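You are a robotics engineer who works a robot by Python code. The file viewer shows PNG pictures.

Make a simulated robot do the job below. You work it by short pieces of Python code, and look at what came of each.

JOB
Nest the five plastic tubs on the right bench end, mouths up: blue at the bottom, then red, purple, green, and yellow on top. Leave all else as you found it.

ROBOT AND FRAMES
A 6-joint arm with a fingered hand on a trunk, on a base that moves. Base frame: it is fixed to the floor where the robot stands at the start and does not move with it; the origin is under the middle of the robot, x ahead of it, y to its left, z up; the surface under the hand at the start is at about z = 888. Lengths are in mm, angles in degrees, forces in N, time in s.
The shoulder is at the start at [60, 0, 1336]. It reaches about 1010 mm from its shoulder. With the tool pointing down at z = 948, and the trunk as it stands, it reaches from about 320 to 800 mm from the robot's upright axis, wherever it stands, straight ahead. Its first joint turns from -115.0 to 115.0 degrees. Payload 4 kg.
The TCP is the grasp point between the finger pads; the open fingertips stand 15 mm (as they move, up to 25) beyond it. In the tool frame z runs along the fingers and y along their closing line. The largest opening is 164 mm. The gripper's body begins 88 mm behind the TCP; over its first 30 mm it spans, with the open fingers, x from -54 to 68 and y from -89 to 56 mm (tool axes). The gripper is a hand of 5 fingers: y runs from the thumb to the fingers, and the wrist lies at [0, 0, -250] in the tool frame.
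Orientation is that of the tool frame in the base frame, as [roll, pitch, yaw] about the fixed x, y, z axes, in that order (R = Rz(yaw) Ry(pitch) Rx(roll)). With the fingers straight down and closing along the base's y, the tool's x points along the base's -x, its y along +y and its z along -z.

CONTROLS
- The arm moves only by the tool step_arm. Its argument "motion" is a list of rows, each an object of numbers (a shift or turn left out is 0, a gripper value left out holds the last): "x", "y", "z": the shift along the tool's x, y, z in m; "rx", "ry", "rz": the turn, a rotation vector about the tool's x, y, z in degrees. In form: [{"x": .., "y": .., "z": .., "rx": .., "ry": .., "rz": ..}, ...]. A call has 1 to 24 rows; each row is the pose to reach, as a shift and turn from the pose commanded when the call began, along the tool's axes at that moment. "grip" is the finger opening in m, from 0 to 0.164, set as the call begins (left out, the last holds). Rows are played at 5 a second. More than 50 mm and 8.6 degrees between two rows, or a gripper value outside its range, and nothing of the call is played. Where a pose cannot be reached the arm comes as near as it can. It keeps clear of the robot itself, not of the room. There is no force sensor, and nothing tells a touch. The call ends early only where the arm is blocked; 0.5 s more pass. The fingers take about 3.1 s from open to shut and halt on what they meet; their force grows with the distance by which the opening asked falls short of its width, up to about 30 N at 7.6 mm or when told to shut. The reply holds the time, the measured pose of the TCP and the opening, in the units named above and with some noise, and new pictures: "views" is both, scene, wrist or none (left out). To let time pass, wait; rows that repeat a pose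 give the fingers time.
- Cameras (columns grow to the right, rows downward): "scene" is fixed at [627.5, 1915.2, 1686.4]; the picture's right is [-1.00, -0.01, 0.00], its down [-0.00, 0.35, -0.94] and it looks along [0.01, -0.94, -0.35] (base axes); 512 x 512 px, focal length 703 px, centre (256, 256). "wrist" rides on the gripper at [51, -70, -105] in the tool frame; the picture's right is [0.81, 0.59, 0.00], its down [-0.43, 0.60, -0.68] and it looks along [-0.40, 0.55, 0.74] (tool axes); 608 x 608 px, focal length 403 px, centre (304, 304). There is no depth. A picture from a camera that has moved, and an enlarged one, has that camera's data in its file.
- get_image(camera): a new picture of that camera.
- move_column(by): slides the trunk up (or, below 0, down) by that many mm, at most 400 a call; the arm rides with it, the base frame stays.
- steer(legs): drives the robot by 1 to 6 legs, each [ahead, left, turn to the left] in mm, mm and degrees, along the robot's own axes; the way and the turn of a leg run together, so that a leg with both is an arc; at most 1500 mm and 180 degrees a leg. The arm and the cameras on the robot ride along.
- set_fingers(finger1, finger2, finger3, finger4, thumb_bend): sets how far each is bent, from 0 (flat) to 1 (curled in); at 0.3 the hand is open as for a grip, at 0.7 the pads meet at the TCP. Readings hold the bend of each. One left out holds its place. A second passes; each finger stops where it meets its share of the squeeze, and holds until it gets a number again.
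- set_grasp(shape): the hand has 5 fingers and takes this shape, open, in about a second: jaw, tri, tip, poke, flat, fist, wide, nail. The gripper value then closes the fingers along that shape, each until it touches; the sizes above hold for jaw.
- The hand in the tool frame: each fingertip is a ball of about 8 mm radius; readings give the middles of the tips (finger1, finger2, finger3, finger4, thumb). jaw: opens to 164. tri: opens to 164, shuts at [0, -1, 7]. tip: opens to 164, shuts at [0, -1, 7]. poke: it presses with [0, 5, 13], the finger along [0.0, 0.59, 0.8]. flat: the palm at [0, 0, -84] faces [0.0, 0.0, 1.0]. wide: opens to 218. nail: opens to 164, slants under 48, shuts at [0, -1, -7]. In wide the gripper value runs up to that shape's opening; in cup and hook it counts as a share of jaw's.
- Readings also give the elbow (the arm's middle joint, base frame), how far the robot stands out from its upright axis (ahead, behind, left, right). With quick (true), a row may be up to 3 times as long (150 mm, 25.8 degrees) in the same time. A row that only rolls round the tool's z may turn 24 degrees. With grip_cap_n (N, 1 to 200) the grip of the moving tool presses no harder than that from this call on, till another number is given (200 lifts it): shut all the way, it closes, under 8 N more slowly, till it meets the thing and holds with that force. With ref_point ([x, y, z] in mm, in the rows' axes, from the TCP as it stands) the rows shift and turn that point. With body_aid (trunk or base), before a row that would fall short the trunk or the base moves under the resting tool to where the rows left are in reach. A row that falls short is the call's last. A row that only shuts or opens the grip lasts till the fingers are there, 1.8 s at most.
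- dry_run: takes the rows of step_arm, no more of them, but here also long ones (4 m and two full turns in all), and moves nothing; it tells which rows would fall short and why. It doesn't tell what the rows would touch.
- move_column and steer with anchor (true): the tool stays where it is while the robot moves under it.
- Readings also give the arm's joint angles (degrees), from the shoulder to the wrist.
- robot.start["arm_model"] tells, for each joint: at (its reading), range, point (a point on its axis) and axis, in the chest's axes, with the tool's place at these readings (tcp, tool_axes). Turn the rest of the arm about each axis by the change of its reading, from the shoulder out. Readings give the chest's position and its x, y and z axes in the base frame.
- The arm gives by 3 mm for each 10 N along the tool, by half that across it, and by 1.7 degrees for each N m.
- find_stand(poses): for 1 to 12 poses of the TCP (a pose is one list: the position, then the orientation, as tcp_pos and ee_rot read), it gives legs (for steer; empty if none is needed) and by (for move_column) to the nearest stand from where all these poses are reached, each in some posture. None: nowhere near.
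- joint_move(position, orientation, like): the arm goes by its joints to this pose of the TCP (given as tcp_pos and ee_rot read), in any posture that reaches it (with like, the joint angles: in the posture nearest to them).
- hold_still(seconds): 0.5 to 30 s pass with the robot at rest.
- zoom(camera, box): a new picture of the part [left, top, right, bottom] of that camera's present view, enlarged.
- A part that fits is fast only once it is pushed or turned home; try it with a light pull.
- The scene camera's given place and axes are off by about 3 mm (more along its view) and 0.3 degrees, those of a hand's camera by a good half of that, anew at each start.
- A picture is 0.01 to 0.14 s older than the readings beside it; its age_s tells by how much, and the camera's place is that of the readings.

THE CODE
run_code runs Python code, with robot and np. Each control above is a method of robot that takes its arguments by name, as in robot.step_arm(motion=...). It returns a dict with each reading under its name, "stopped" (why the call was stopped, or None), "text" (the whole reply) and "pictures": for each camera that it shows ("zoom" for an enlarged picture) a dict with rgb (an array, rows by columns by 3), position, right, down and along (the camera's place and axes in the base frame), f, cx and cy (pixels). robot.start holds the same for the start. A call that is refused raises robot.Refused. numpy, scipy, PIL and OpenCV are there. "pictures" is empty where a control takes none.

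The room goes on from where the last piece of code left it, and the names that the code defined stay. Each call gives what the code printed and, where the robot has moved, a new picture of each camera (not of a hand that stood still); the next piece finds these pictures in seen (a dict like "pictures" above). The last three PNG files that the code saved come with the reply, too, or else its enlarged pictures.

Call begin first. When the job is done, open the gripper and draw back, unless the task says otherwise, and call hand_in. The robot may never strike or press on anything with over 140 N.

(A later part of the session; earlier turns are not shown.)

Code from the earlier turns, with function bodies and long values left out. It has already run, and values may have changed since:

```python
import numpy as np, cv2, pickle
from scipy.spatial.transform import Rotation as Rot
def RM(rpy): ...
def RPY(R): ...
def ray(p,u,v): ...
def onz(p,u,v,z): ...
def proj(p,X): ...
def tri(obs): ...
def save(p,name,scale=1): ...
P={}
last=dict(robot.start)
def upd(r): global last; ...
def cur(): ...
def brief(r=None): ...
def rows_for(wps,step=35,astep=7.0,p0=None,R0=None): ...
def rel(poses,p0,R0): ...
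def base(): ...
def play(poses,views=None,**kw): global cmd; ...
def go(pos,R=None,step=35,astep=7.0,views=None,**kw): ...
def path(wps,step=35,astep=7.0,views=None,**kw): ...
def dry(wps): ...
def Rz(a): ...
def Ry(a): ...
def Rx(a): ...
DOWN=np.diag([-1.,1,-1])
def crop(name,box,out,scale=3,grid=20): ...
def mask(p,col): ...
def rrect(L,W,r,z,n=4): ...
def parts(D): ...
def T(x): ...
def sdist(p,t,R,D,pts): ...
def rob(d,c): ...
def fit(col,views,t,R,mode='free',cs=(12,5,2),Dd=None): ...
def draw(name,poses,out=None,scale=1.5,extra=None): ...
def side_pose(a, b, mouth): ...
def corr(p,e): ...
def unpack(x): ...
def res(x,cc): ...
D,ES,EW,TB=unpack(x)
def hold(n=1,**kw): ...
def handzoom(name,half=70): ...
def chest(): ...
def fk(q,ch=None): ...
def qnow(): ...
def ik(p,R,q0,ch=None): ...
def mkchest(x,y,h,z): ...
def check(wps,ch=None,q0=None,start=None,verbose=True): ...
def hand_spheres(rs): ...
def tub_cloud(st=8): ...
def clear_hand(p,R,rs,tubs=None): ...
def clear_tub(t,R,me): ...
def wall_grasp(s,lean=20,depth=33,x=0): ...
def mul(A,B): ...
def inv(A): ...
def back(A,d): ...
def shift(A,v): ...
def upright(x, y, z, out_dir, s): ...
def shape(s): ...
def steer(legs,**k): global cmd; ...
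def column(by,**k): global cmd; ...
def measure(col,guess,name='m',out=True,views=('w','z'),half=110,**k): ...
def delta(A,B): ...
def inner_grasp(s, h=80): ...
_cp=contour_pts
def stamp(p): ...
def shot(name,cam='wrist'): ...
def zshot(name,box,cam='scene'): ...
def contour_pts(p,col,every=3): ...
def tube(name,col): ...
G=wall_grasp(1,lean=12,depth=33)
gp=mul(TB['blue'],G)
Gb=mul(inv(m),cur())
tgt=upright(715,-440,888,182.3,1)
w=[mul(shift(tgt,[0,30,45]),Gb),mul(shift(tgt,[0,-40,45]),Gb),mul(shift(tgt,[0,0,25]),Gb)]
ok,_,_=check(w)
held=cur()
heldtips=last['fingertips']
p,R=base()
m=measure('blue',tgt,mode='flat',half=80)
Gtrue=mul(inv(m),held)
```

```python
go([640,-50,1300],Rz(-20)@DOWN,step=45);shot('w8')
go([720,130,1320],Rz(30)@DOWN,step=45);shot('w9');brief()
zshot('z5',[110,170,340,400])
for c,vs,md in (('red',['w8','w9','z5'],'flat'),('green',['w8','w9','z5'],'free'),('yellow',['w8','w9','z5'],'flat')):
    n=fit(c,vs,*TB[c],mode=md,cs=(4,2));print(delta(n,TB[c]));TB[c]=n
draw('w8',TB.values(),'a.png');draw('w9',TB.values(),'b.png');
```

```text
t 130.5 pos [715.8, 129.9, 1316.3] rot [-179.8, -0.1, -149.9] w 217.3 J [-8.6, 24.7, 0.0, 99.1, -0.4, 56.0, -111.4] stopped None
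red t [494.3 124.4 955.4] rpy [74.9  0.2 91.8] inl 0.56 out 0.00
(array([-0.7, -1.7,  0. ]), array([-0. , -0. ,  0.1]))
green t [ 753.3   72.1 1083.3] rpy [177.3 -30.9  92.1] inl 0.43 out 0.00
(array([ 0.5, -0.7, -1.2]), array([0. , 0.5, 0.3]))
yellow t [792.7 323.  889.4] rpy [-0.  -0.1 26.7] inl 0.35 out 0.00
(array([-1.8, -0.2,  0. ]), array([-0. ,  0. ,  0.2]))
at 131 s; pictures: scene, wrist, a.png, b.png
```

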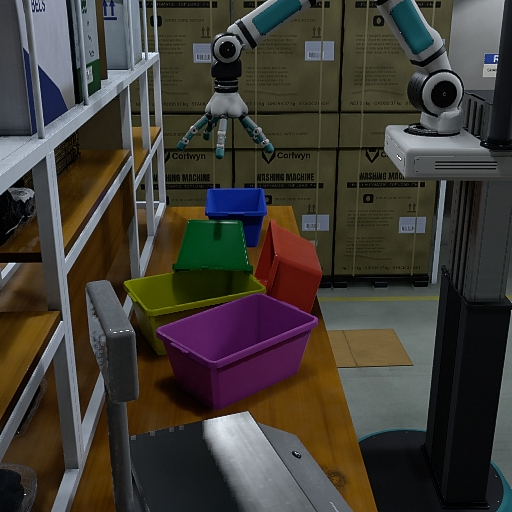

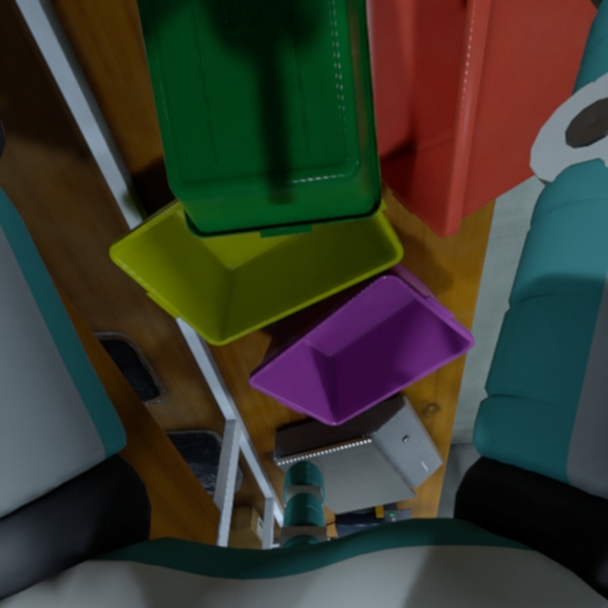

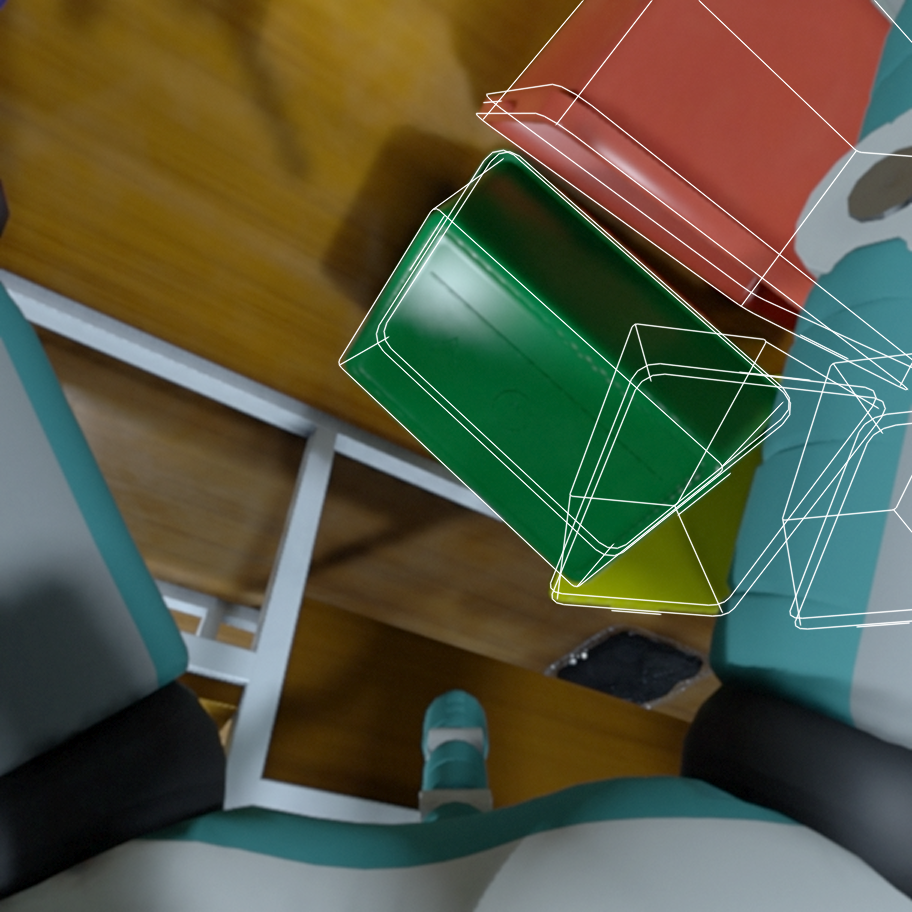

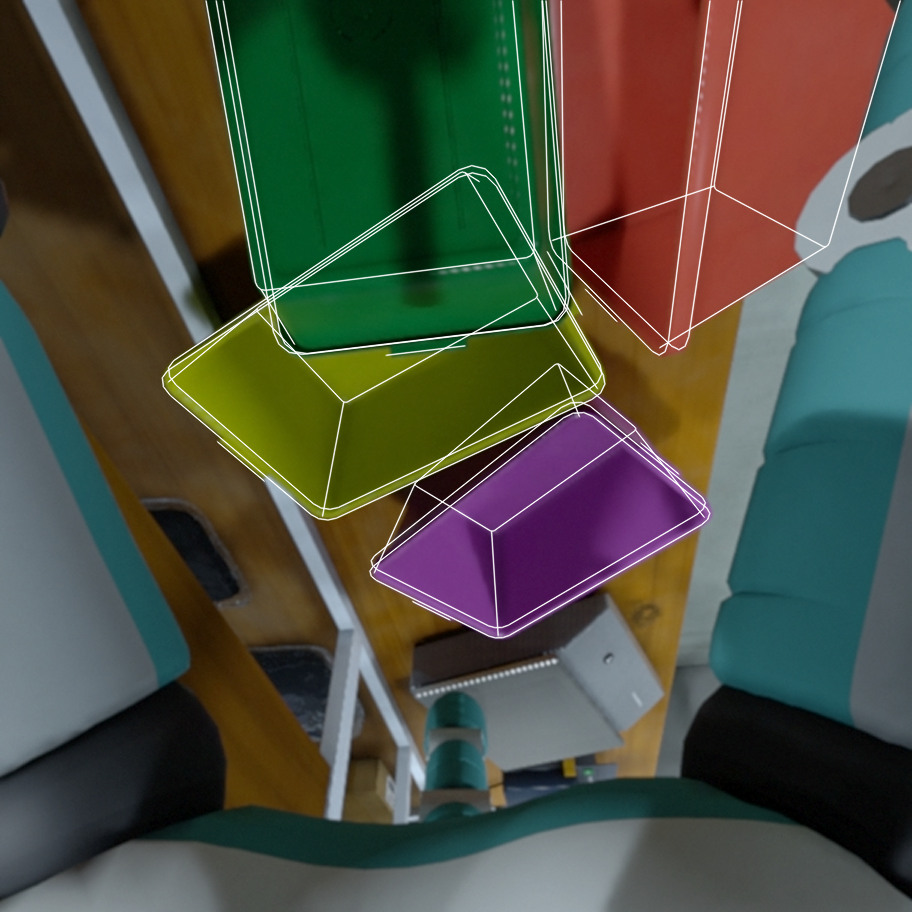

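```python
def rot_about(A,pt,axis,deg):
    Q=Rot.from_rotvec(np.array(axis,float)/np.linalg.norm(axis)*np.radians(deg)).as_matrix();pt=np.array(pt,float)
    return pt+Q@(A[0]-pt),Q@A[1]
def blend(A,B,s):
    return A[0]*(1-s)+B[0]*s,A[1]@Rot.from_rotvec(Rot.from_matrix(A[1].T@B[1]).as_rotvec()*s).as_matrix()
def plan_side(col,lean=20,depth=33):
    T0=TB[col];s=1 if T0[1][2,1]>0 else -1
    G=wall_grasp(s,lean,depth);gp=mul(T0,G)
    piv=T0[0]+T0[1]@np.array([0,-s*68,0]);ax=np.cross(T0[1][:,2],[0,0,1])
    return s,G,gp,piv,ax
s,G,gp,piv,ax=plan_side('red',20);print(s,gp[0],gp[1][:,2],piv,ax)
rs=[112,38,38,112,38]
for d in (110,70,35,0):print(d,clear_hand(*back(gp,d),rs))
T0=TB['red'];T1=shift(rot_about(T0,piv,ax,12),[0,0,1]);T2=shift(T1,[-12,-10,60]);T3=shift(T1,[-12,-60,130])
T5=upright(720,-400,1075,182.7,s)
T4=blend(T3,T5,0.5);T4=(np.array([600,-210,1110.]),T4[1])
for A in (T0,T1,T2,T3,blend(T3,T4,.5),T4,blend(T4,T5,.5),T5):print(A[0],clear_tub(*A,'red'))
wr=[shift(back(gp,90),[0,0,90]),back(gp,90),gp]+[mul(A,G) for A in (T1,T2,T3,T4,T5)]
check(wr)
```

```text
1 [ 574.9  127.3 1071.4] [-0.7 -0.  -0.7] [512.  124.8 889.8] [ 0. -1.  0.]
110 {'purple': 198, 'yellow': 99, 'blue': 348, 'red': 70, 'green': -8, 'bench': 228, 'shelf': 91}
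70 {'purple': 180, 'yellow': 81, 'blue': 340, 'red': 34, 'green': -7, 'bench': 199, 'shelf': 118}
35 {'purple': 170, 'yellow': 66, 'blue': 333, 'red': 12, 'green': -8, 'bench': 174, 'shelf': 142}
0 {'purple': 167, 'yellow': 60, 'blue': 329, 'red': 20, 'green': -10, 'bench': 149, 'shelf': 167}
[494.3 124.4 955.4] {'purple': 83, 'yellow': 24, 'blue': 267, 'green': 7, 'bench': 0, 'shelf': 321}
[481.  124.  951.3] {'purple': 88, 'yellow': 30, 'blue': 270, 'green': 9, 'bench': 3, 'shelf': 325}
[ 469.   114.  1011.3] {'purple': 99, 'yellow': 24, 'blue': 262, 'green': 20, 'bench': 63, 'shelf': 337}
[ 469.    64.  1081.3] {'purple': 154, 'yellow': 49, 'blue': 219, 'green': 34, 'bench': 133, 'shelf': 339}
[ 534.5  -73.  1095.7] {'purple': 302, 'yellow': 125, 'blue': 115, 'green': 19, 'bench': 158, 'shelf': 279}
[ 600. -210. 1110.] {'purple': 455, 'yellow': 265, 'blue': 52, 'green': 91, 'bench': 186, 'shelf': 231}
[ 660.  -305.  1092.5] {'purple': 549, 'yellow': 356, 'blue': 51, 'green': 162, 'bench': 186, 'shelf': 198}
[ 720. -400. 1075.] {'purple': 638, 'yellow': 448, 'blue': 52, 'green': 254, 'bench': 187, 'shelf': 176}
0 [ 637.   129.4 1226.5] q [-7.7 45.9 89.6  4.1 81.   4.1] err 43.8 dq 11 margin 0 wrist [ 767.5  130.3 1412.6]
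1 [ 637.   129.4 1136.5] q [-7.7 59.  80.4  4.  81.   3.8] err 30.1 dq 7 margin 0 wrist [ 790.6  133.1 1322.2]
2 [ 574.9  127.3 1071.4] q [-8.3 63.2 86.1  4.5 74.2  3.4] err 0.0 dq 6 margin 1 wrist [ 747.4  133.3 1252.3]
3 [ 535.8  126.  1081.5] q [ -9.3  50.5 106.3   4.7  54.8   3.7] err 0.0 dq 10 margin 17 wrist [ 666.9  130.7 1294.3]
4 [ 523.8  116.  1141.5] q [ -8.4  41.  112.    3.9  58.5   3.5] err 0.0 dq 5 margin 22 wrist [ 654.9  120.7 1354.3]
5 [ 523.8   66.  1211.5] q [ -2.4  31.2 114.8   0.2  65.6   0.4] err 0.0 dq 5 margin 15 wrist [ 654.9   70.7 1424.3]
6 [ 578.8 -211.  1249.7] q [ 33.3  22.6 114.    0.   43.6 -35.7] err 0.0 dq 10 margin 20 wrist [ 579.6 -211.1 1499.7]
7 [ 629.1 -404.3 1183. ] q [  55.3   44.    96.3   52.9   33.7 -101.7] err 0.0 dq 19 margin 35 wrist [ 499.3 -410.4 1396.7]
at 131 s; pictures: none, as the robot has not moved
```

```python
for lean in (26,30,33):
    s,G,gp,piv,ax=plan_side('red',lean,depth=31)
    rs=[112,36,36,112,36]
    print(lean,[(d,{k:v for k,v in clear_hand(*back(gp,d),rs).items() if k in('red','green')}) for d in (90,60,45,30,15,0)])
    print(check([shift(back(gp,70),[0,0,70]),back(gp,70),gp],verbose=False), 'closed',clear_hand(*gp,[105,8,8,105,8]))
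```

```text
26 [(90, {'red': 52, 'green': -5}), (60, {'red': 26, 'green': -7}), (45, {'red': 14, 'green': -4}), (30, {'red': 8, 'green': 1}), (15, {'red': 11, 'green': 2}), (0, {'red': 15, 'green': 0})]
(np.True_, array([-8.5, 59. , 91.8,  4.3, 66.8,  3.6]), np.float64(2.984279490192421e-13)) closed {'purple': 171, 'yellow': 85, 'blue': 335, 'red': -3, 'green': 0, 'bench': 167, 'shelf': 185}
30 [(90, {'red': 52, 'green': 2}), (60, {'red': 25, 'green': -1}), (45, {'red': 14, 'green': 3}), (30, {'red': 6, 'green': 6}), (15, {'red': 9, 'green': 10}), (0, {'red': 13, 'green': 8})]
(np.True_, array([-8.7, 56.2, 95.7,  4.2, 61.6,  3.7]), np.float64(4.799562203810609)) closed {'purple': 171, 'yellow': 88, 'blue': 335, 'red': -4, 'green': 8, 'bench': 167, 'shelf': 200}
33 [(90, {'red': 52, 'green': 8}), (60, {'red': 25, 'green': 3}), (45, {'red': 13, 'green': 7}), (30, {'red': 5, 'green': 10}), (15, {'red': 7, 'green': 15}), (0, {'red': 11, 'green': 13})]
(np.True_, array([-8.8, 54.3, 98.6,  4.1, 57.6,  3.8]), np.float64(8.440240867720362)) closed {'purple': 172, 'yellow': 91, 'blue': 335, 'red': -5, 'green': 13, 'bench': 167, 'shelf': 211}
at 131 s; pictures: none, as the robot has not moved
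```

```python
s,G,gp,piv,ax=plan_side('red',30,depth=30)
rs=[112,32,32,112,32]
def minclear(wps,rs,keys):
    o={k:999 for k in keys}
    for a,b in zip(wps[:-1],wps[1:]):
        for u in np.linspace(0,1,10):
            c=clear_hand(*blend(a,b,u),rs,{k:TB[k] for k in keys if k in TB})
            for k in keys:o[k]=min(o[k],c[k])
    return o
best=[]
for dx in (15,20,25,30):
    for dz in (15,25,35,45):
        for dy in (0,-20,-40):
            w=[shift(gp,[dx+5,dy*1.5,140]),shift(gp,[dx,dy,dz]),gp]
            c=minclear(w,rs,['red','green']);best.append((min(c.values()),dx,dy,dz,c))
best.sort(key=lambda x:-x[0]-0.01*(x[4]['red']+x[4]['green']));print(best[:8])
```

```text
[(7, 25, -40, 25, {'red': 8, 'green': 7}), (5, 20, -40, 15, {'red': 5, 'green': 7}), (5, 20, -20, 25, {'red': 5, 'green': 7}), (5, 20, -40, 25, {'red': 5, 'green': 7}), (5, 30, -40, 35, {'red': 6, 'green': 5}), (4, 25, -40, 15, {'red': 10, 'green': 4}), (4, 20, -20, 15, {'red': 6, 'green': 4}), (4, 25, -20, 35, {'red': 4, 'green': 6})]
at 131 s; pictures: none, as the robot has not moved
```

```python
w=[shift(gp,[30,-60,170]),shift(gp,[25,-40,25]),gp]
print(minclear([base()]+w,rs,['red','green','shelf']))
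ok,_,_=check(w)
if ok:
    shape('tri')
    go(*w[0],grip=0.048);hold(5);print(last['fingertips'])
    go(*shift(w[1],[1,-4,30]),step=20);go(*w[1],step=10);brief()
    shot('w10');zshot('z6',[200,150,340,290]);draw('w10',[TB['red']],'a.png',1);draw('z6',[TB['red'],TB['green']],'b.png',1.5)
```

```text
{'red': 8, 'green': 7, 'shelf': 135}
0 [ 606.7   67.4 1243.5] q [-2.2 38.4 96.3  0.1 79.   0.2] err 0.0 dq 11 margin 2 wrist [ 745.2   72.4 1451.6]
1 [ 601.7   87.4 1098.5] q [-4.3 54.9 92.7  1.3 66.   1.4] err 0.0 dq 6 margin 7 wrist [ 740.2   92.4 1306.6]
2 [ 576.7  127.4 1073.5] q [-8.7 56.2 95.6  4.2 61.7  3.7] err 0.0 dq 4 margin 19 wrist [ 715.2  132.4 1281.6]
[[108.9, -34.8, -7.2], [19.5, 26.2, 7.1], [-18.5, 25.0, 6.4], [-112.9, -36.0, -10.6], [0.0, -31.7, 6.7]]
t 139.7 pos [600.7, 89.3, 1097.0] rot [-146.1, 0.2, 92.2] w 46.1 J [-4.5, 54.8, 0.0, 93.0, 1.2, 65.8, 1.4] stopped None
at 140 s; pictures: scene, wrist, a.png, b.png
```

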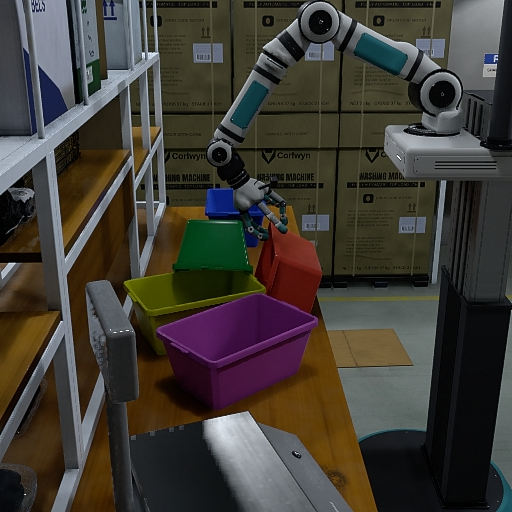

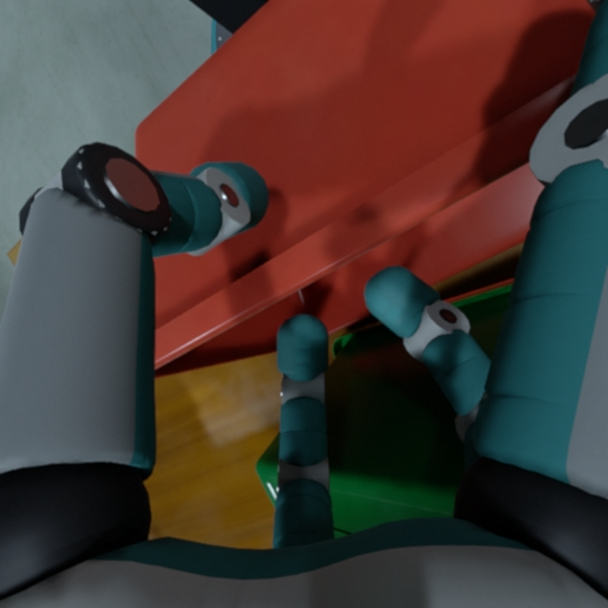

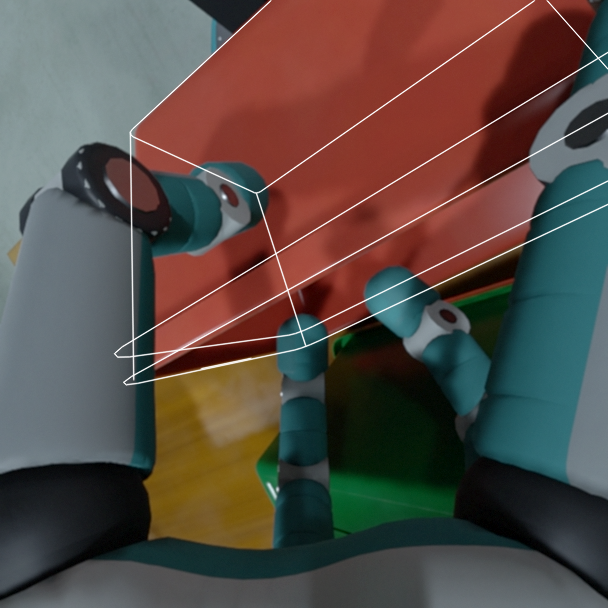

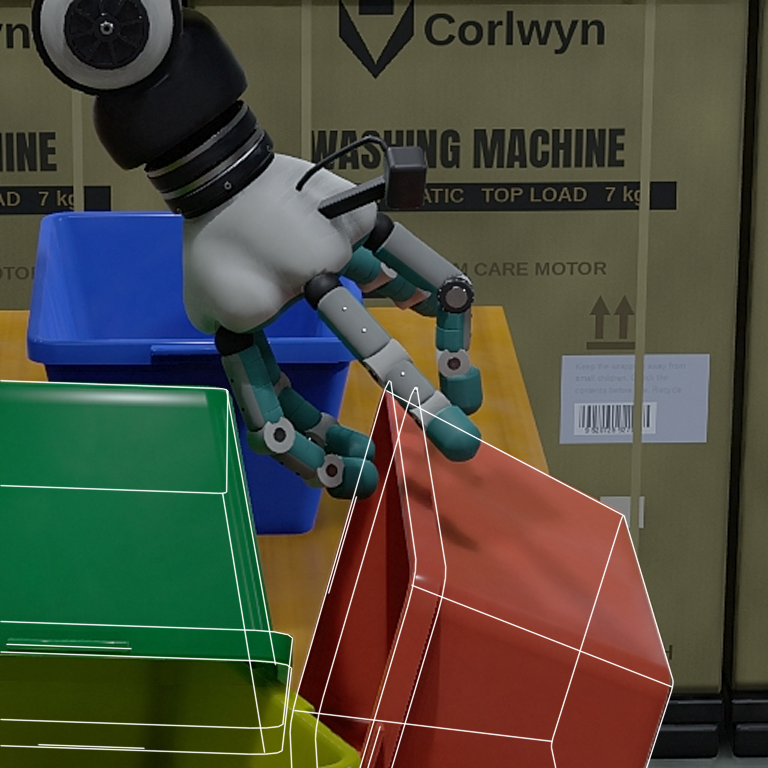

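```python
go(*gp,step=10);brief()
hold(10,grip=0.0,grip_cap_n=14);brief();print(last['fingertips'])
zshot('z7',[170,170,340,340]);draw('z7',[TB['red'],TB['green']],'b.png',1.5)
G2=wall_grasp(s,24,30)
T0=TB['red'];T1=shift(rot_about(T0,piv,ax,12),[0,0,2])
go(*mul(T1,G2),step=8,astep=2);brief();print(last['fingertips'])
m=measure('red',T1,half=85);print(delta(m,T1));Gb=mul(inv(m),cur());print(Gb[0],Gb[1][:,2],Gb[1][:,0],clear_tub(*m,'red'))
```

```text
t 141.5 pos [573.3, 128.3, 1069.6] rot [-146.1, 0.2, 92.1] w 46.1 J [-8.8, 56.2, 0.0, 96.1, 4.0, 61.2, 3.6] stopped None
t 145.3 pos [573.9, 127.4, 1070.5] rot [-145.6, 0.7, 92.0] w 2.1 J [-9.0, 56.5, 0.0, 95.7, 3.8, 62.0, 4.3] stopped None
[[93.8, -31.0, 2.6], [5.2, 3.1, 9.4], [-5.9, 3.3, 5.7], [-99.6, -33.4, 0.2], [0.2, -10.5, 5.7]]
t 147.0 pos [536.4, 126.0, 1083.2] rot [-152.4, 0.3, 91.7] w 1.4 J [-9.6, 47.7, 0.0, 110.0, 4.4, 49.7, 4.2] stopped None
[[93.8, -31.0, 2.6], [4.0, 2.7, 8.9], [-7.7, 4.5, 6.1], [-99.6, -33.4, 0.2], [0.3, -10.4, 6.3]]
red t [486.2 131.  949.3] rpy [62.8  3.7 89.5] inl 0.49 out 0.00
(array([ 5.2,  7. , -3. ]), array([-3.5, -0.2, -2.3]))
[-13.1  95.6 105.6] [ 0.  -0.6 -0.8] [ 1.   0.1 -0. ] {'purple': 81, 'yellow': 22, 'blue': 274, 'green': 6, 'bench': -6, 'shelf': 314}
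at 147 s; pictures: scene, wrist, b.png, a.png
```

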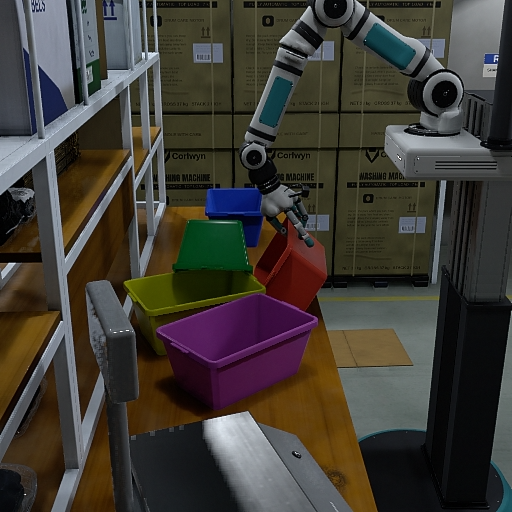

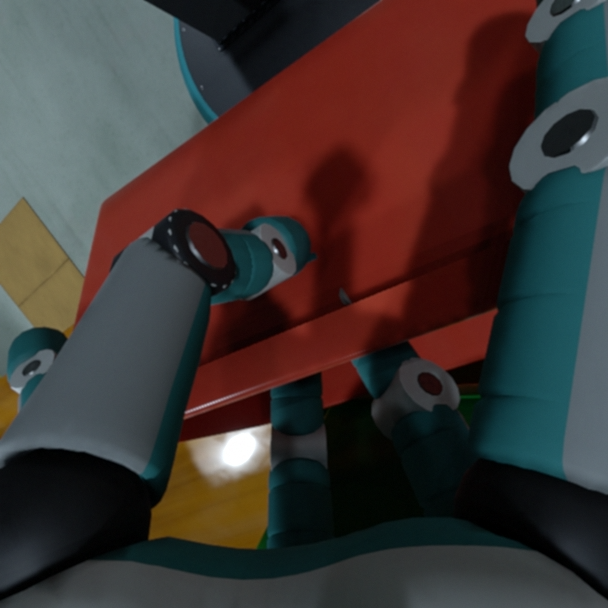

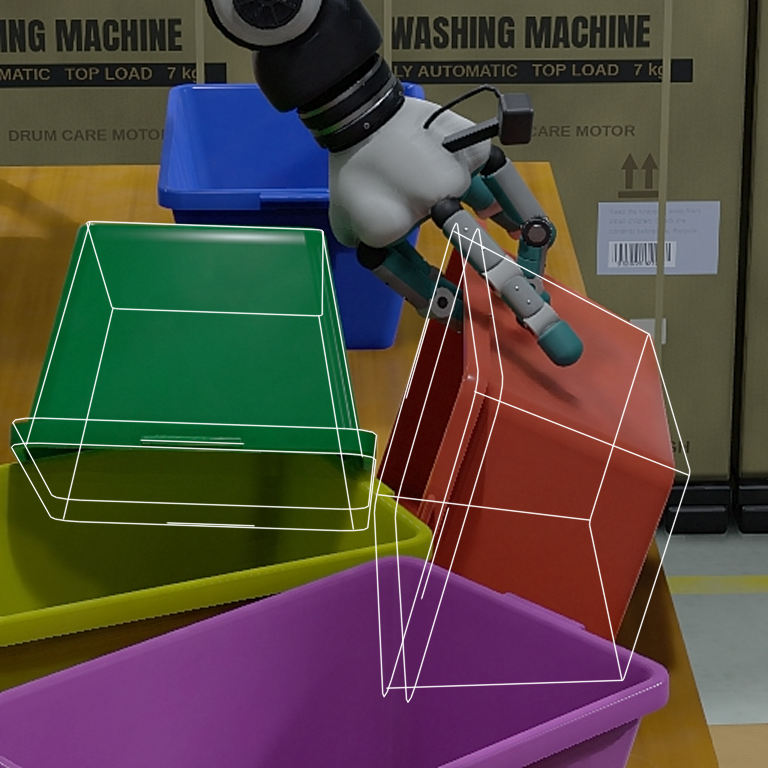

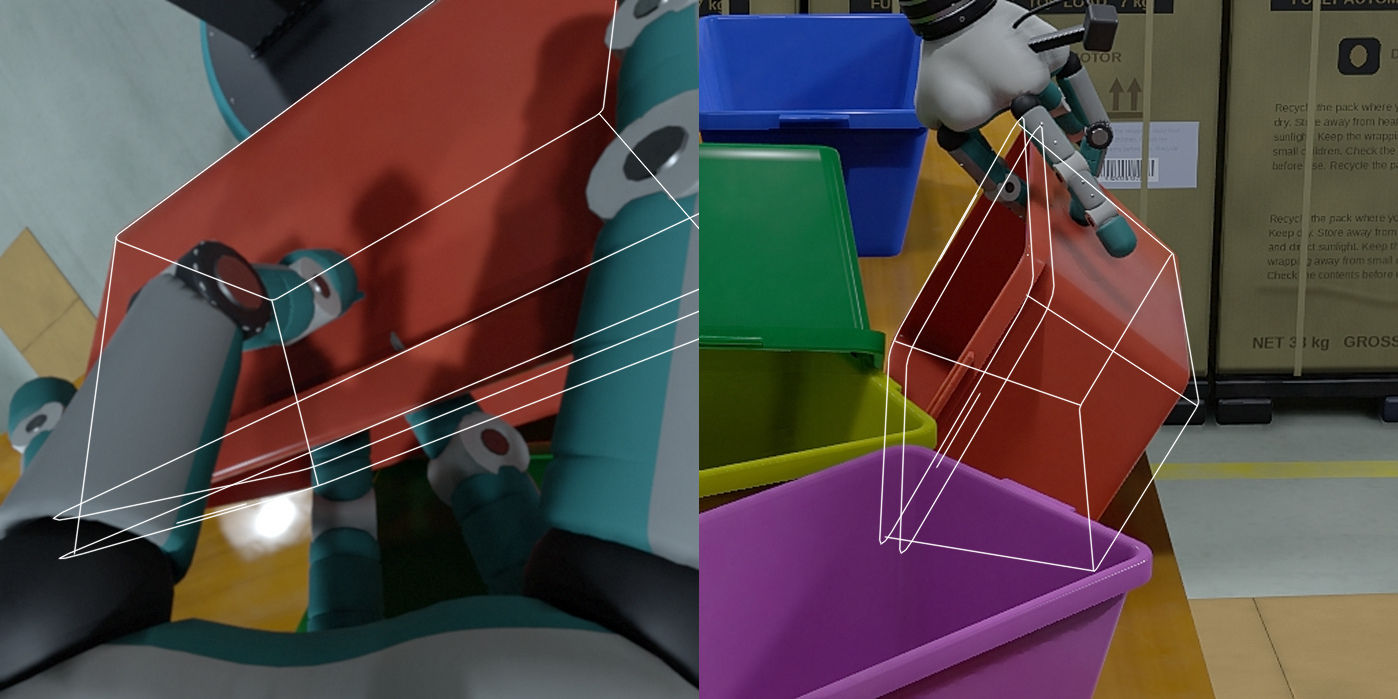

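```python
p,R=base()
path([(p+[-14,-6,25],R),(p+[-20,-20,70],R),(p+[-15,-70,140],R)],step=14);brief();print(last['fingertips'])
m=measure('red',mul(cur(),inv(G2)),half=95);Gb=mul(inv(m),cur());print(Gb[0],Gb[1][:,2],Gb[1][:,0],clear_tub(*m,'red'))
def showpts(names,col):
    ims=[]
    for n in names:
        im=np.ascontiguousarray(P[n]['rgb']).copy()
        for q in contour_pts(P[n],col): cv2.circle(im,(int(q[0]),int(q[1])),1,(255,255,255),-1)
        ims.append(cv2.resize(im,(608,608)))
    save(np.hstack(ims),'b.png')
showpts(['mw','mz'],'red')
```

```text
t 150.3 pos [519.7, 55.6, 1222.4] rot [-152.4, 0.3, 91.7] w 1.6 J [-1.2, 26.5, 0.0, 118.7, -0.6, 62.3, -0.2] stopped None
[[93.8, -31.0, 2.6], [4.0, 2.7, 8.9], [-6.5, 4.2, 6.6], [-99.6, -33.4, 0.2], [0.3, -10.4, 6.3]]
red t [ 480.4   61.9 1096. ] rpy [57.8  0.6 88.6] inl 0.74 out 0.00
[ -6.8  85.9 100.6] [-0.  -0.5 -0.9] [ 1.  0. -0.] {'purple': 170, 'yellow': 64, 'blue': 217, 'green': 19, 'bench': 149, 'shelf': 319}
at 150 s; pictures: scene, wrist, a.png, b.png
```

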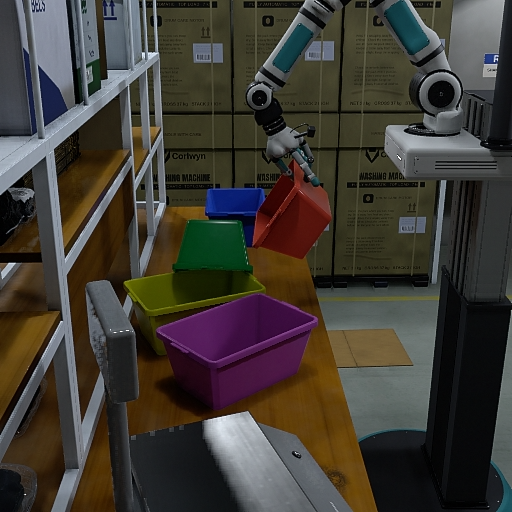

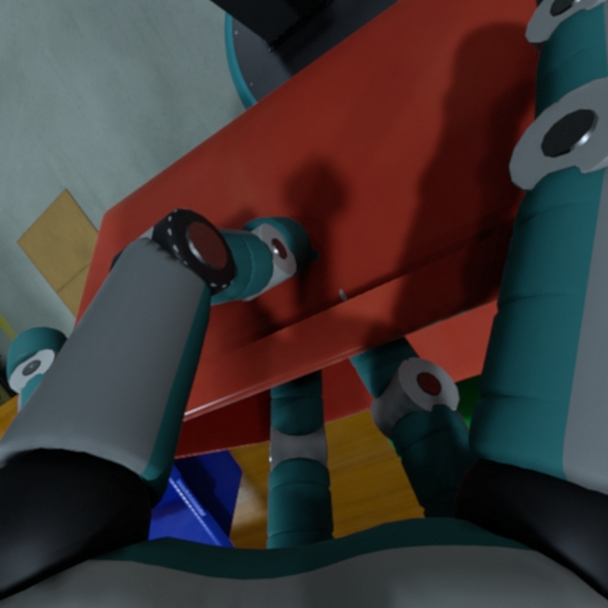

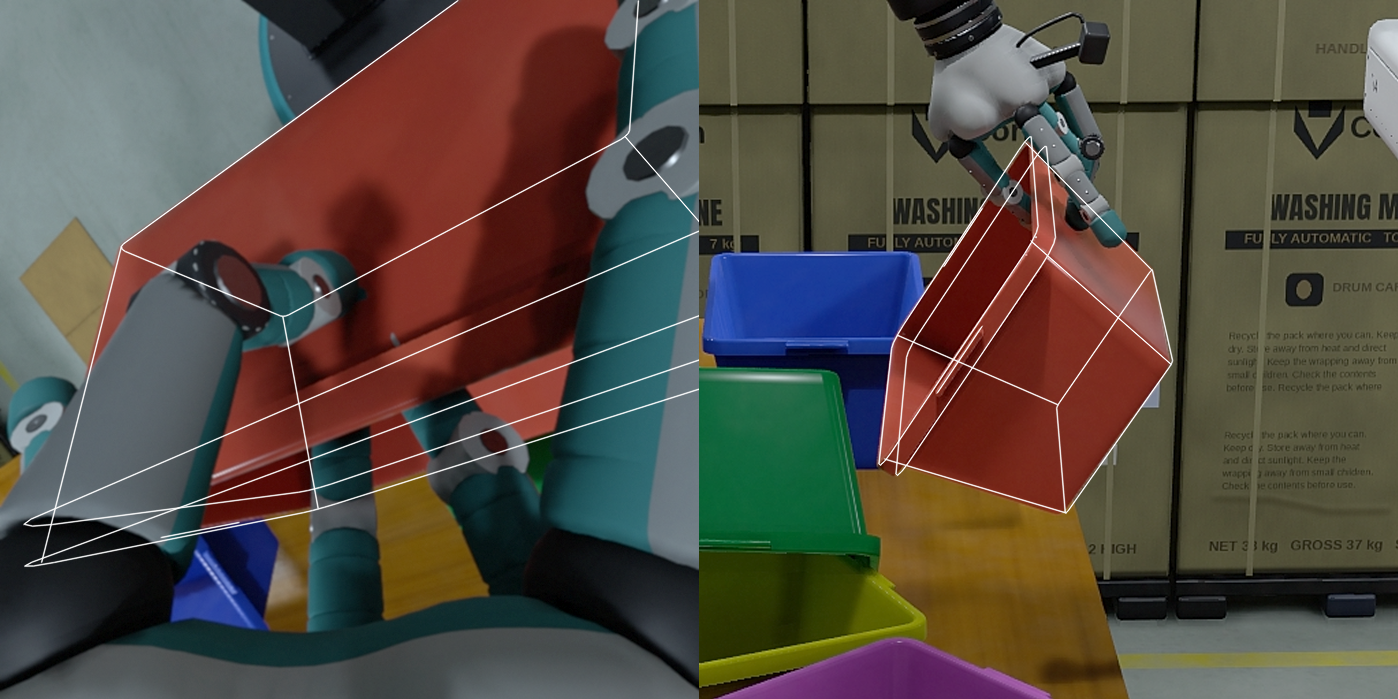

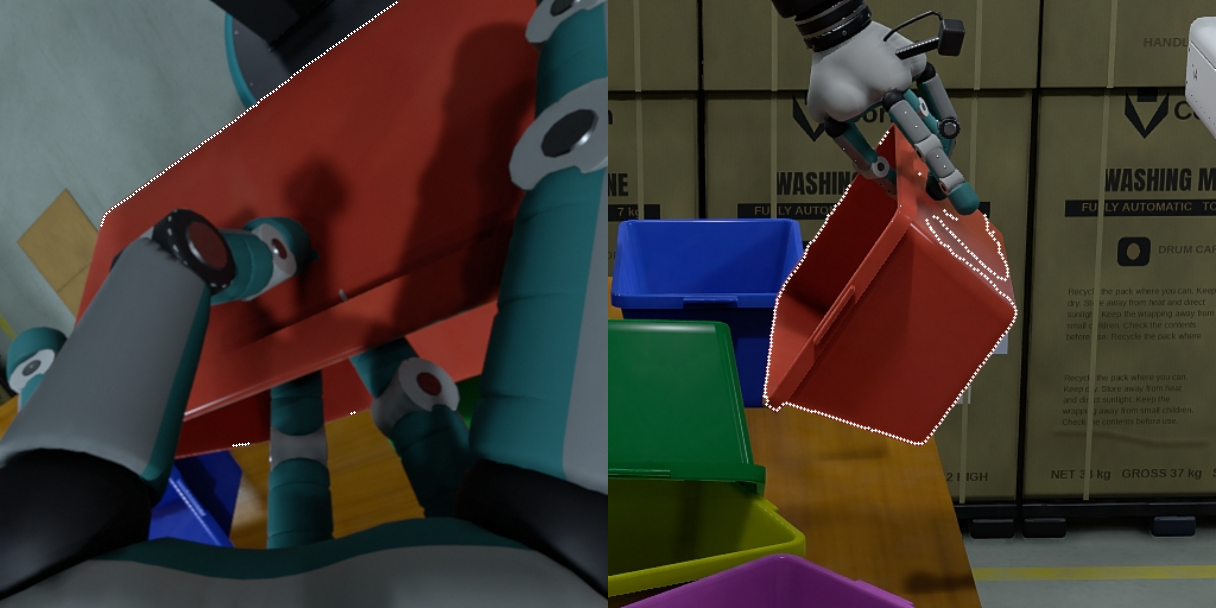

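```python
def contour_pts(p,col,every=3):
    pts=_cp(p,col,every)
    if len(pts)==0: return pts
    keep=np.ones(len(pts),bool)
    if 'hand' in p:
        (hp,hR),rs=p['hand'];S=hand_spheres(rs)[:-1];X=S[:,:3]@hR.T+hp
        d=np.array([ray(p,*q) for q in pts]);V=X-p['position'];al=d@V.T
        dist=np.sqrt(np.maximum((V**2).sum(1)[None]-al**2,0))
        near=((dist<S[:,3][None]+7)&(al>0)).any(1)
        hsv=cv2.cvtColor(cv2.GaussianBlur(np.ascontiguousarray(p['rgb']).astype(np.uint8),(3,3),0),cv2.COLOR_RGB2HSV).astype(int)
        hl=(((hsv[...,0]*2>168)&(hsv[...,0]*2<205))|(hsv[...,1]<60)|(hsv[...,2]<22)).astype(np.uint8)
        hl=cv2.morphologyEx(hl,cv2.MORPH_OPEN,np.ones((3,3),np.uint8))
        hl=cv2.dilate(hl,np.ones((11,11),np.uint8))
        keep&=~(near&(hl[pts[:,1].astype(int),pts[:,0].astype(int)]>0))
    return pts[keep]
G3=wall_grasp(s,26,31)
T3=m
T5=upright(720,-449,1060,182.7,s)
T4=(np.array([585,-190,1110.]),blend(T3,T5,0.45)[1])
T3b=(np.array([500,-60,1110.]),blend(T3,T5,0.1)[1])
for A in (T3b,blend(T3b,T4,.5),T4,blend(T4,T5,.5),T5):print(A[0],clear_tub(*A,'red'))
w=[mul(T3b,Gb),mul(T4,G3),mul(T5,G3)]
ok,_,_=check(w)
if ok:
    path(w,step=22,astep=4);brief();print(last['fingertips'])
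    m=measure('red',T5,half=85);Gb=mul(inv(m),cur());print(delta(m,T5),Gb[0],Gb[1][:,2],Gb[1][:,0],clear_tub(*m,'red'))
    showpts(['mw','mz'],'red')
```

```text
[ 500.  -60. 1110.] {'purple': 295, 'yellow': 129, 'blue': 125, 'green': 30, 'bench': 168, 'shelf': 305}
[ 542.5 -125.  1110. ] {'purple': 367, 'yellow': 185, 'blue': 79, 'green': 69, 'bench': 177, 'shelf': 270}
[ 585. -190. 1110.] {'purple': 438, 'yellow': 250, 'blue': 51, 'green': 86, 'bench': 186, 'shelf': 240}
[ 652.5 -319.5 1085. ] {'purple': 561, 'yellow': 369, 'blue': 44, 'green': 175, 'bench': 178, 'shelf': 204}
[ 720. -449. 1060.] {'purple': 681, 'yellow': 488, 'blue': 45, 'green': 298, 'bench': 172, 'shelf': 178}
0 [ 526.4  -66.4 1239.7] q [ 14.3  23.  118.8  -7.3  59.3 -11.5] err 0.0 dq 5 margin 19 wrist [ 619.3  -61.5 1471.7]
1 [ 564.6 -190.5 1251.7] q [ 33.8  17.2 122.    5.5  36.5 -38.6] err 0.0 dq 12 margin 25 wrist [ 540.7 -191.4 1500.5]
2 [ 628.  -453.3 1169.6] q [  59.7   50.8   88.4   60.1   38.4 -110.6] err 0.0 dq 18 margin 29 wrist [ 476.7 -460.4 1368.5]
t 157.6 pos [627.4, -454.1, 1168.6] rot [142.9, 0.2, 93.0] w 1.6 J [59.8, 50.4, 0.0, 89.2, 60.3, 38.0, -111.4] stopped None
[[94.4, -31.3, 4.8], [4.3, 2.3, 9.5], [-6.8, 3.7, 5.7], [-99.6, -33.4, 0.2], [0.3, -10.4, 6.3]]
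red t [ 717.9 -453.1 1062.3] rpy [-0.7 -0.5 98.5] inl 0.42 out 0.00
(array([-2.1, -4.1,  2.3]), array([ 0.6, -0.7,  5.8])) [ 13.4  88.3 107.3] [-0.1 -0.6 -0.8] [ 1.  -0.1 -0. ] {'purple': 687, 'yellow': 492, 'blue': 41, 'green': 298, 'bench': 172, 'shelf': 169}
at 158 s; pictures: scene, wrist, a.png, b.png
```

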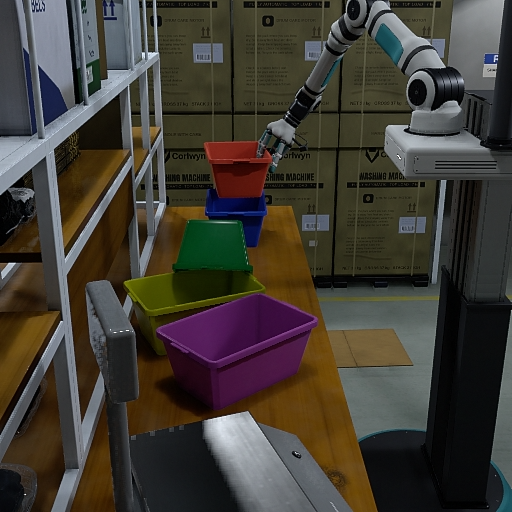

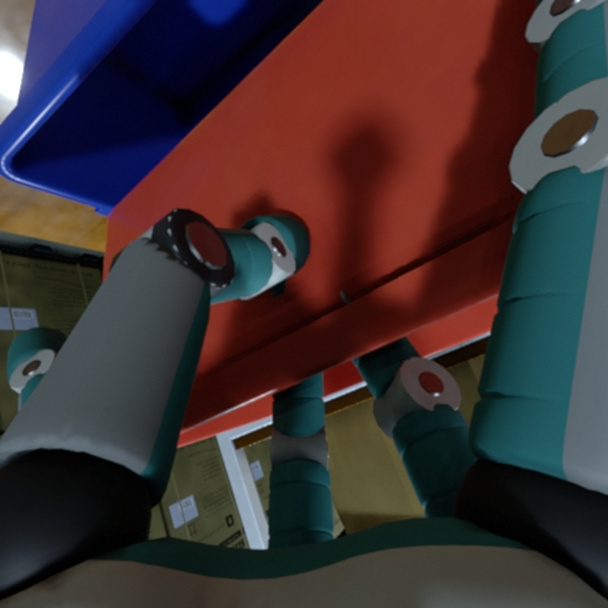

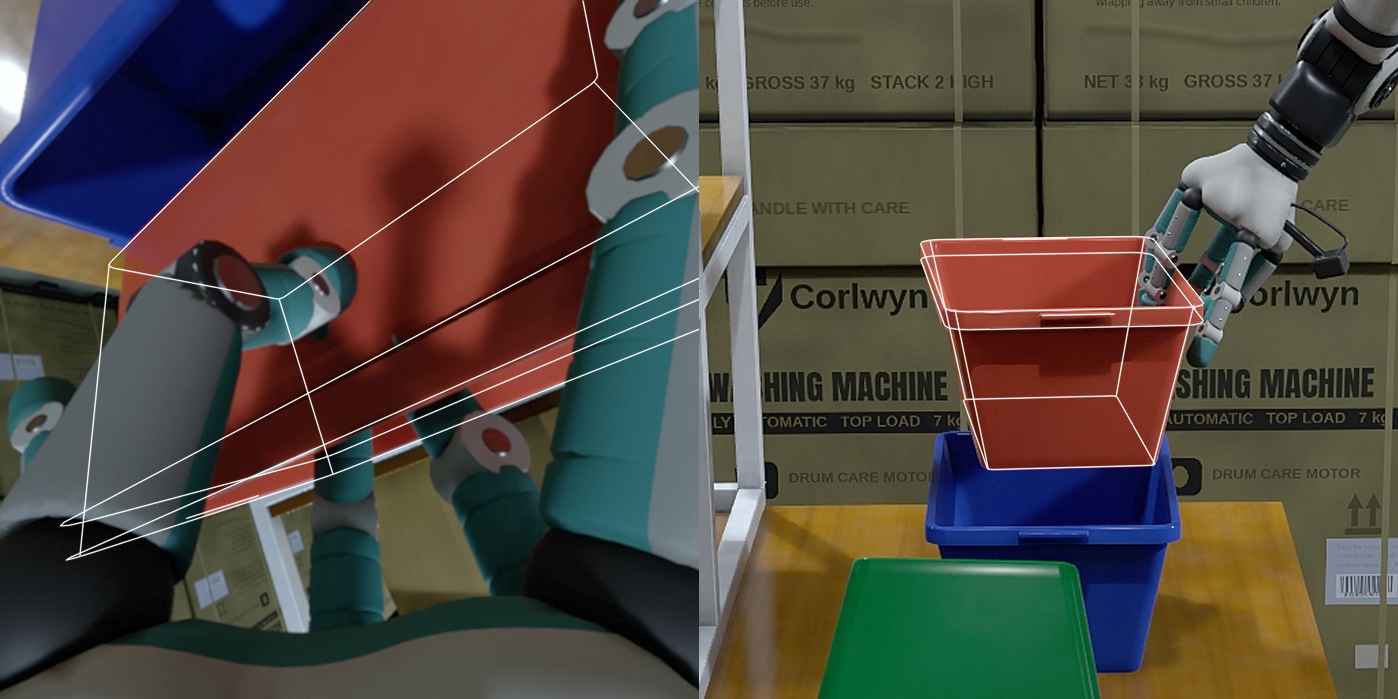

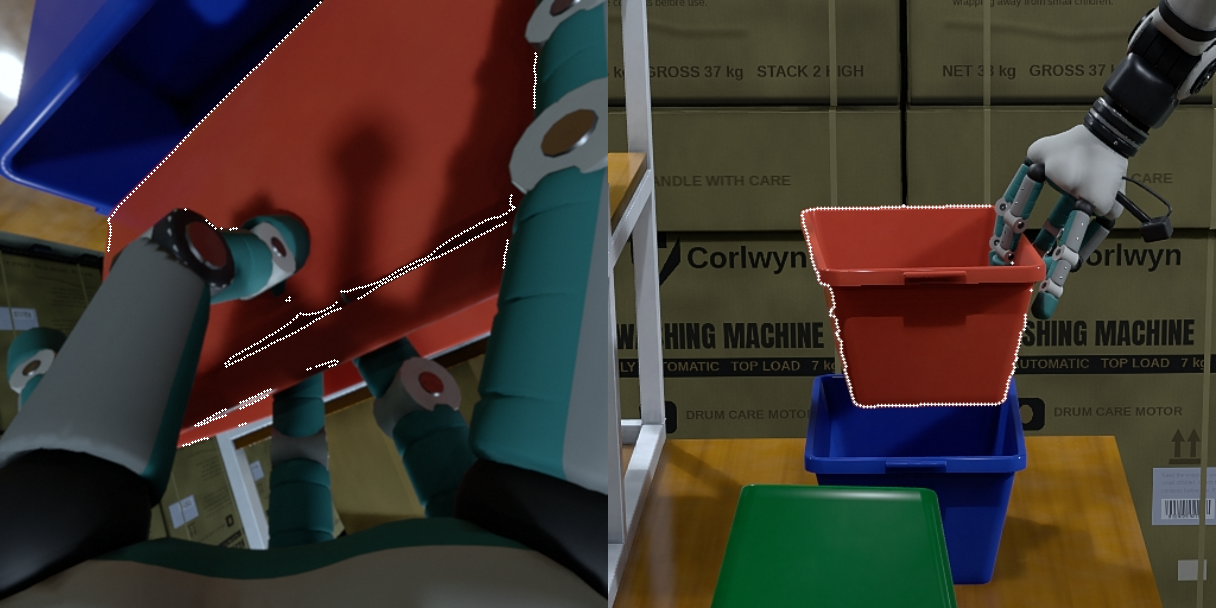

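```python
def stackpose(dz,s): return upright(TB['blue'][0][0],TB['blue'][0][1],888+dz,182.7,s)
path([mul(stackpose(160,s),Gb),mul(stackpose(105,s),Gb)],step=12,astep=2);brief()
m=measure('red',stackpose(105,s),half=75);Gb=mul(inv(m),cur());print(delta(m,stackpose(105,s)),Gb[0],clear_tub(*m,'red'))
print(np.array(last['fingertips'])@Gb[1].T+Gb[0])
draw('mw',[m,TB['blue']],'b.png');
```

```text
t 159.7 pos [630.8, -440.0, 1099.1] rot [143.6, 0.8, 87.6] w 1.6 J [57.8, 56.0, 0.0, 91.2, 73.3, 30.2, -120.4] stopped None
red t [ 725.3 -438.   996.6] rpy [-0.5 -1.4 94.2] inl 0.36 out 0.02
(array([ 5.5, 10.9,  3.6]), array([ 1.5, -0.4,  1.5])) [  7.5  93.5 103.1] {'purple': 662, 'yellow': 463, 'blue': 9, 'green': 273, 'bench': 105, 'shelf': 170}
[[102.9 105.2  77. ]
 [ 10.7  85.6  96.6]
 [ -0.1  88.  100.9]
 [-89.1 131.6  87.2]
 [  7.8  97.7  91.1]]
at 160 s; pictures: scene, wrist, a.png, b.png
```

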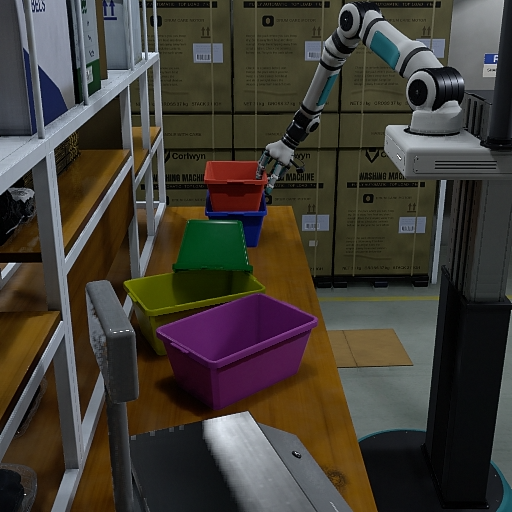

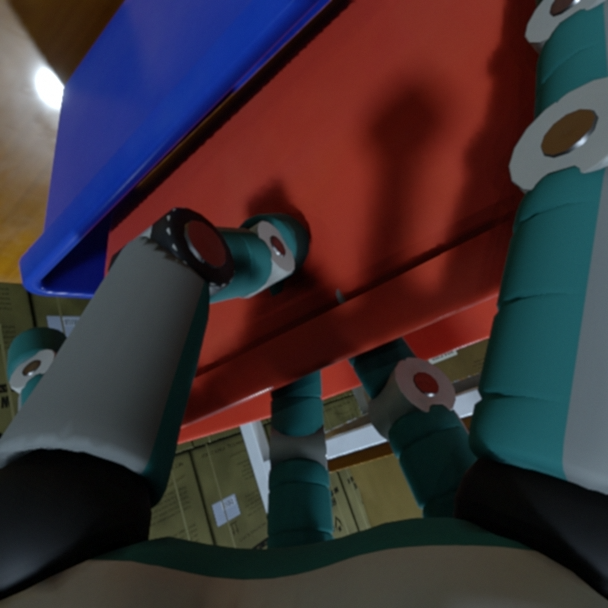

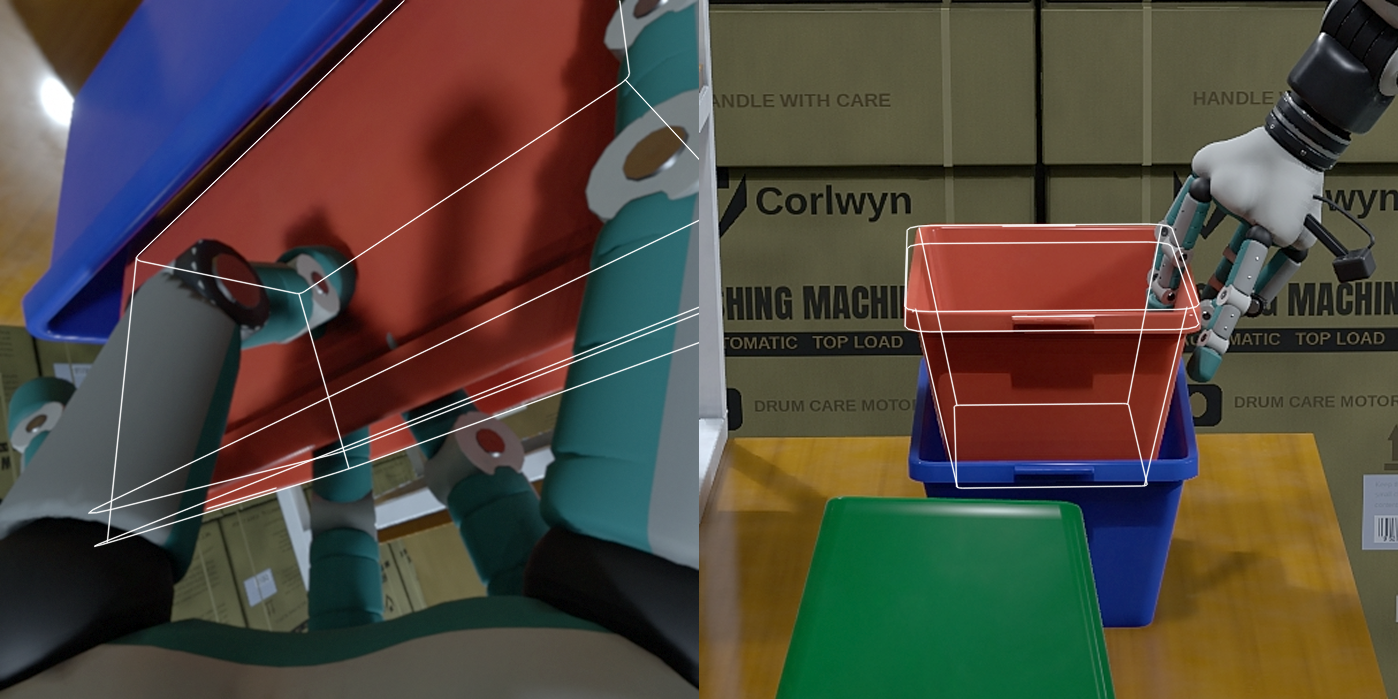

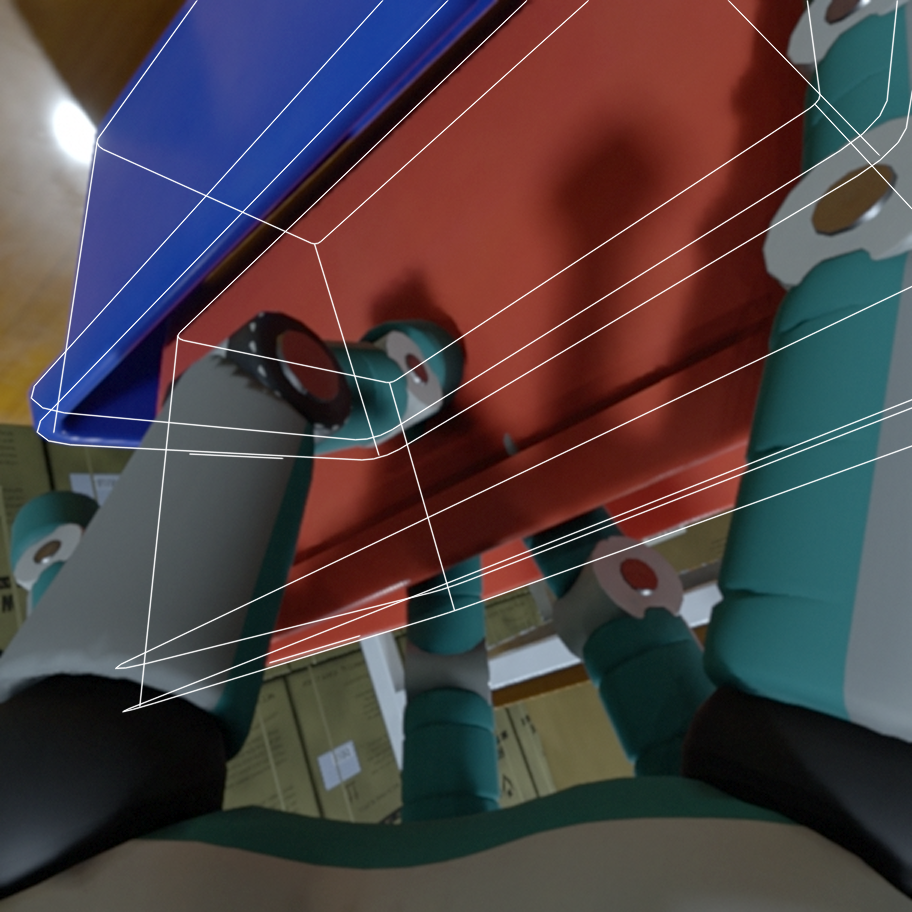

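```python
r=upd(robot.set_fingers(finger1=0.0,finger4=0.0));brief();print(last['bend'],last['fingertips'])
shot('w11');zshot('z8',[190,140,310,260])
print(np.array(last['fingertips'])@Gb[1].T+Gb[0])
```

```text
t 161.0 pos [630.8, -440.1, 1099.3] rot [143.6, 0.8, 87.6] w 94.8 J [57.7, 56.0, 0.0, 91.2, 73.3, 30.2, -120.4] stopped None
[0.12, 0.7, 0.7, 0.12, 0.69] [[106.0, -35.3, -6.1], [4.3, 2.3, 9.5], [-6.9, 6.0, 6.7], [-103.6, -34.8, -2.5], [-0.7, -10.3, 6.8]]
[[115.8 113.4  83. ]
 [ 10.7  85.6  96.6]
 [ -0.4  85.6 101.5]
 [-92.7 134.8  88.8]
 [  6.8  97.9  91.6]]
at 161 s; pictures: scene, wrist, 160_zoom.png
```

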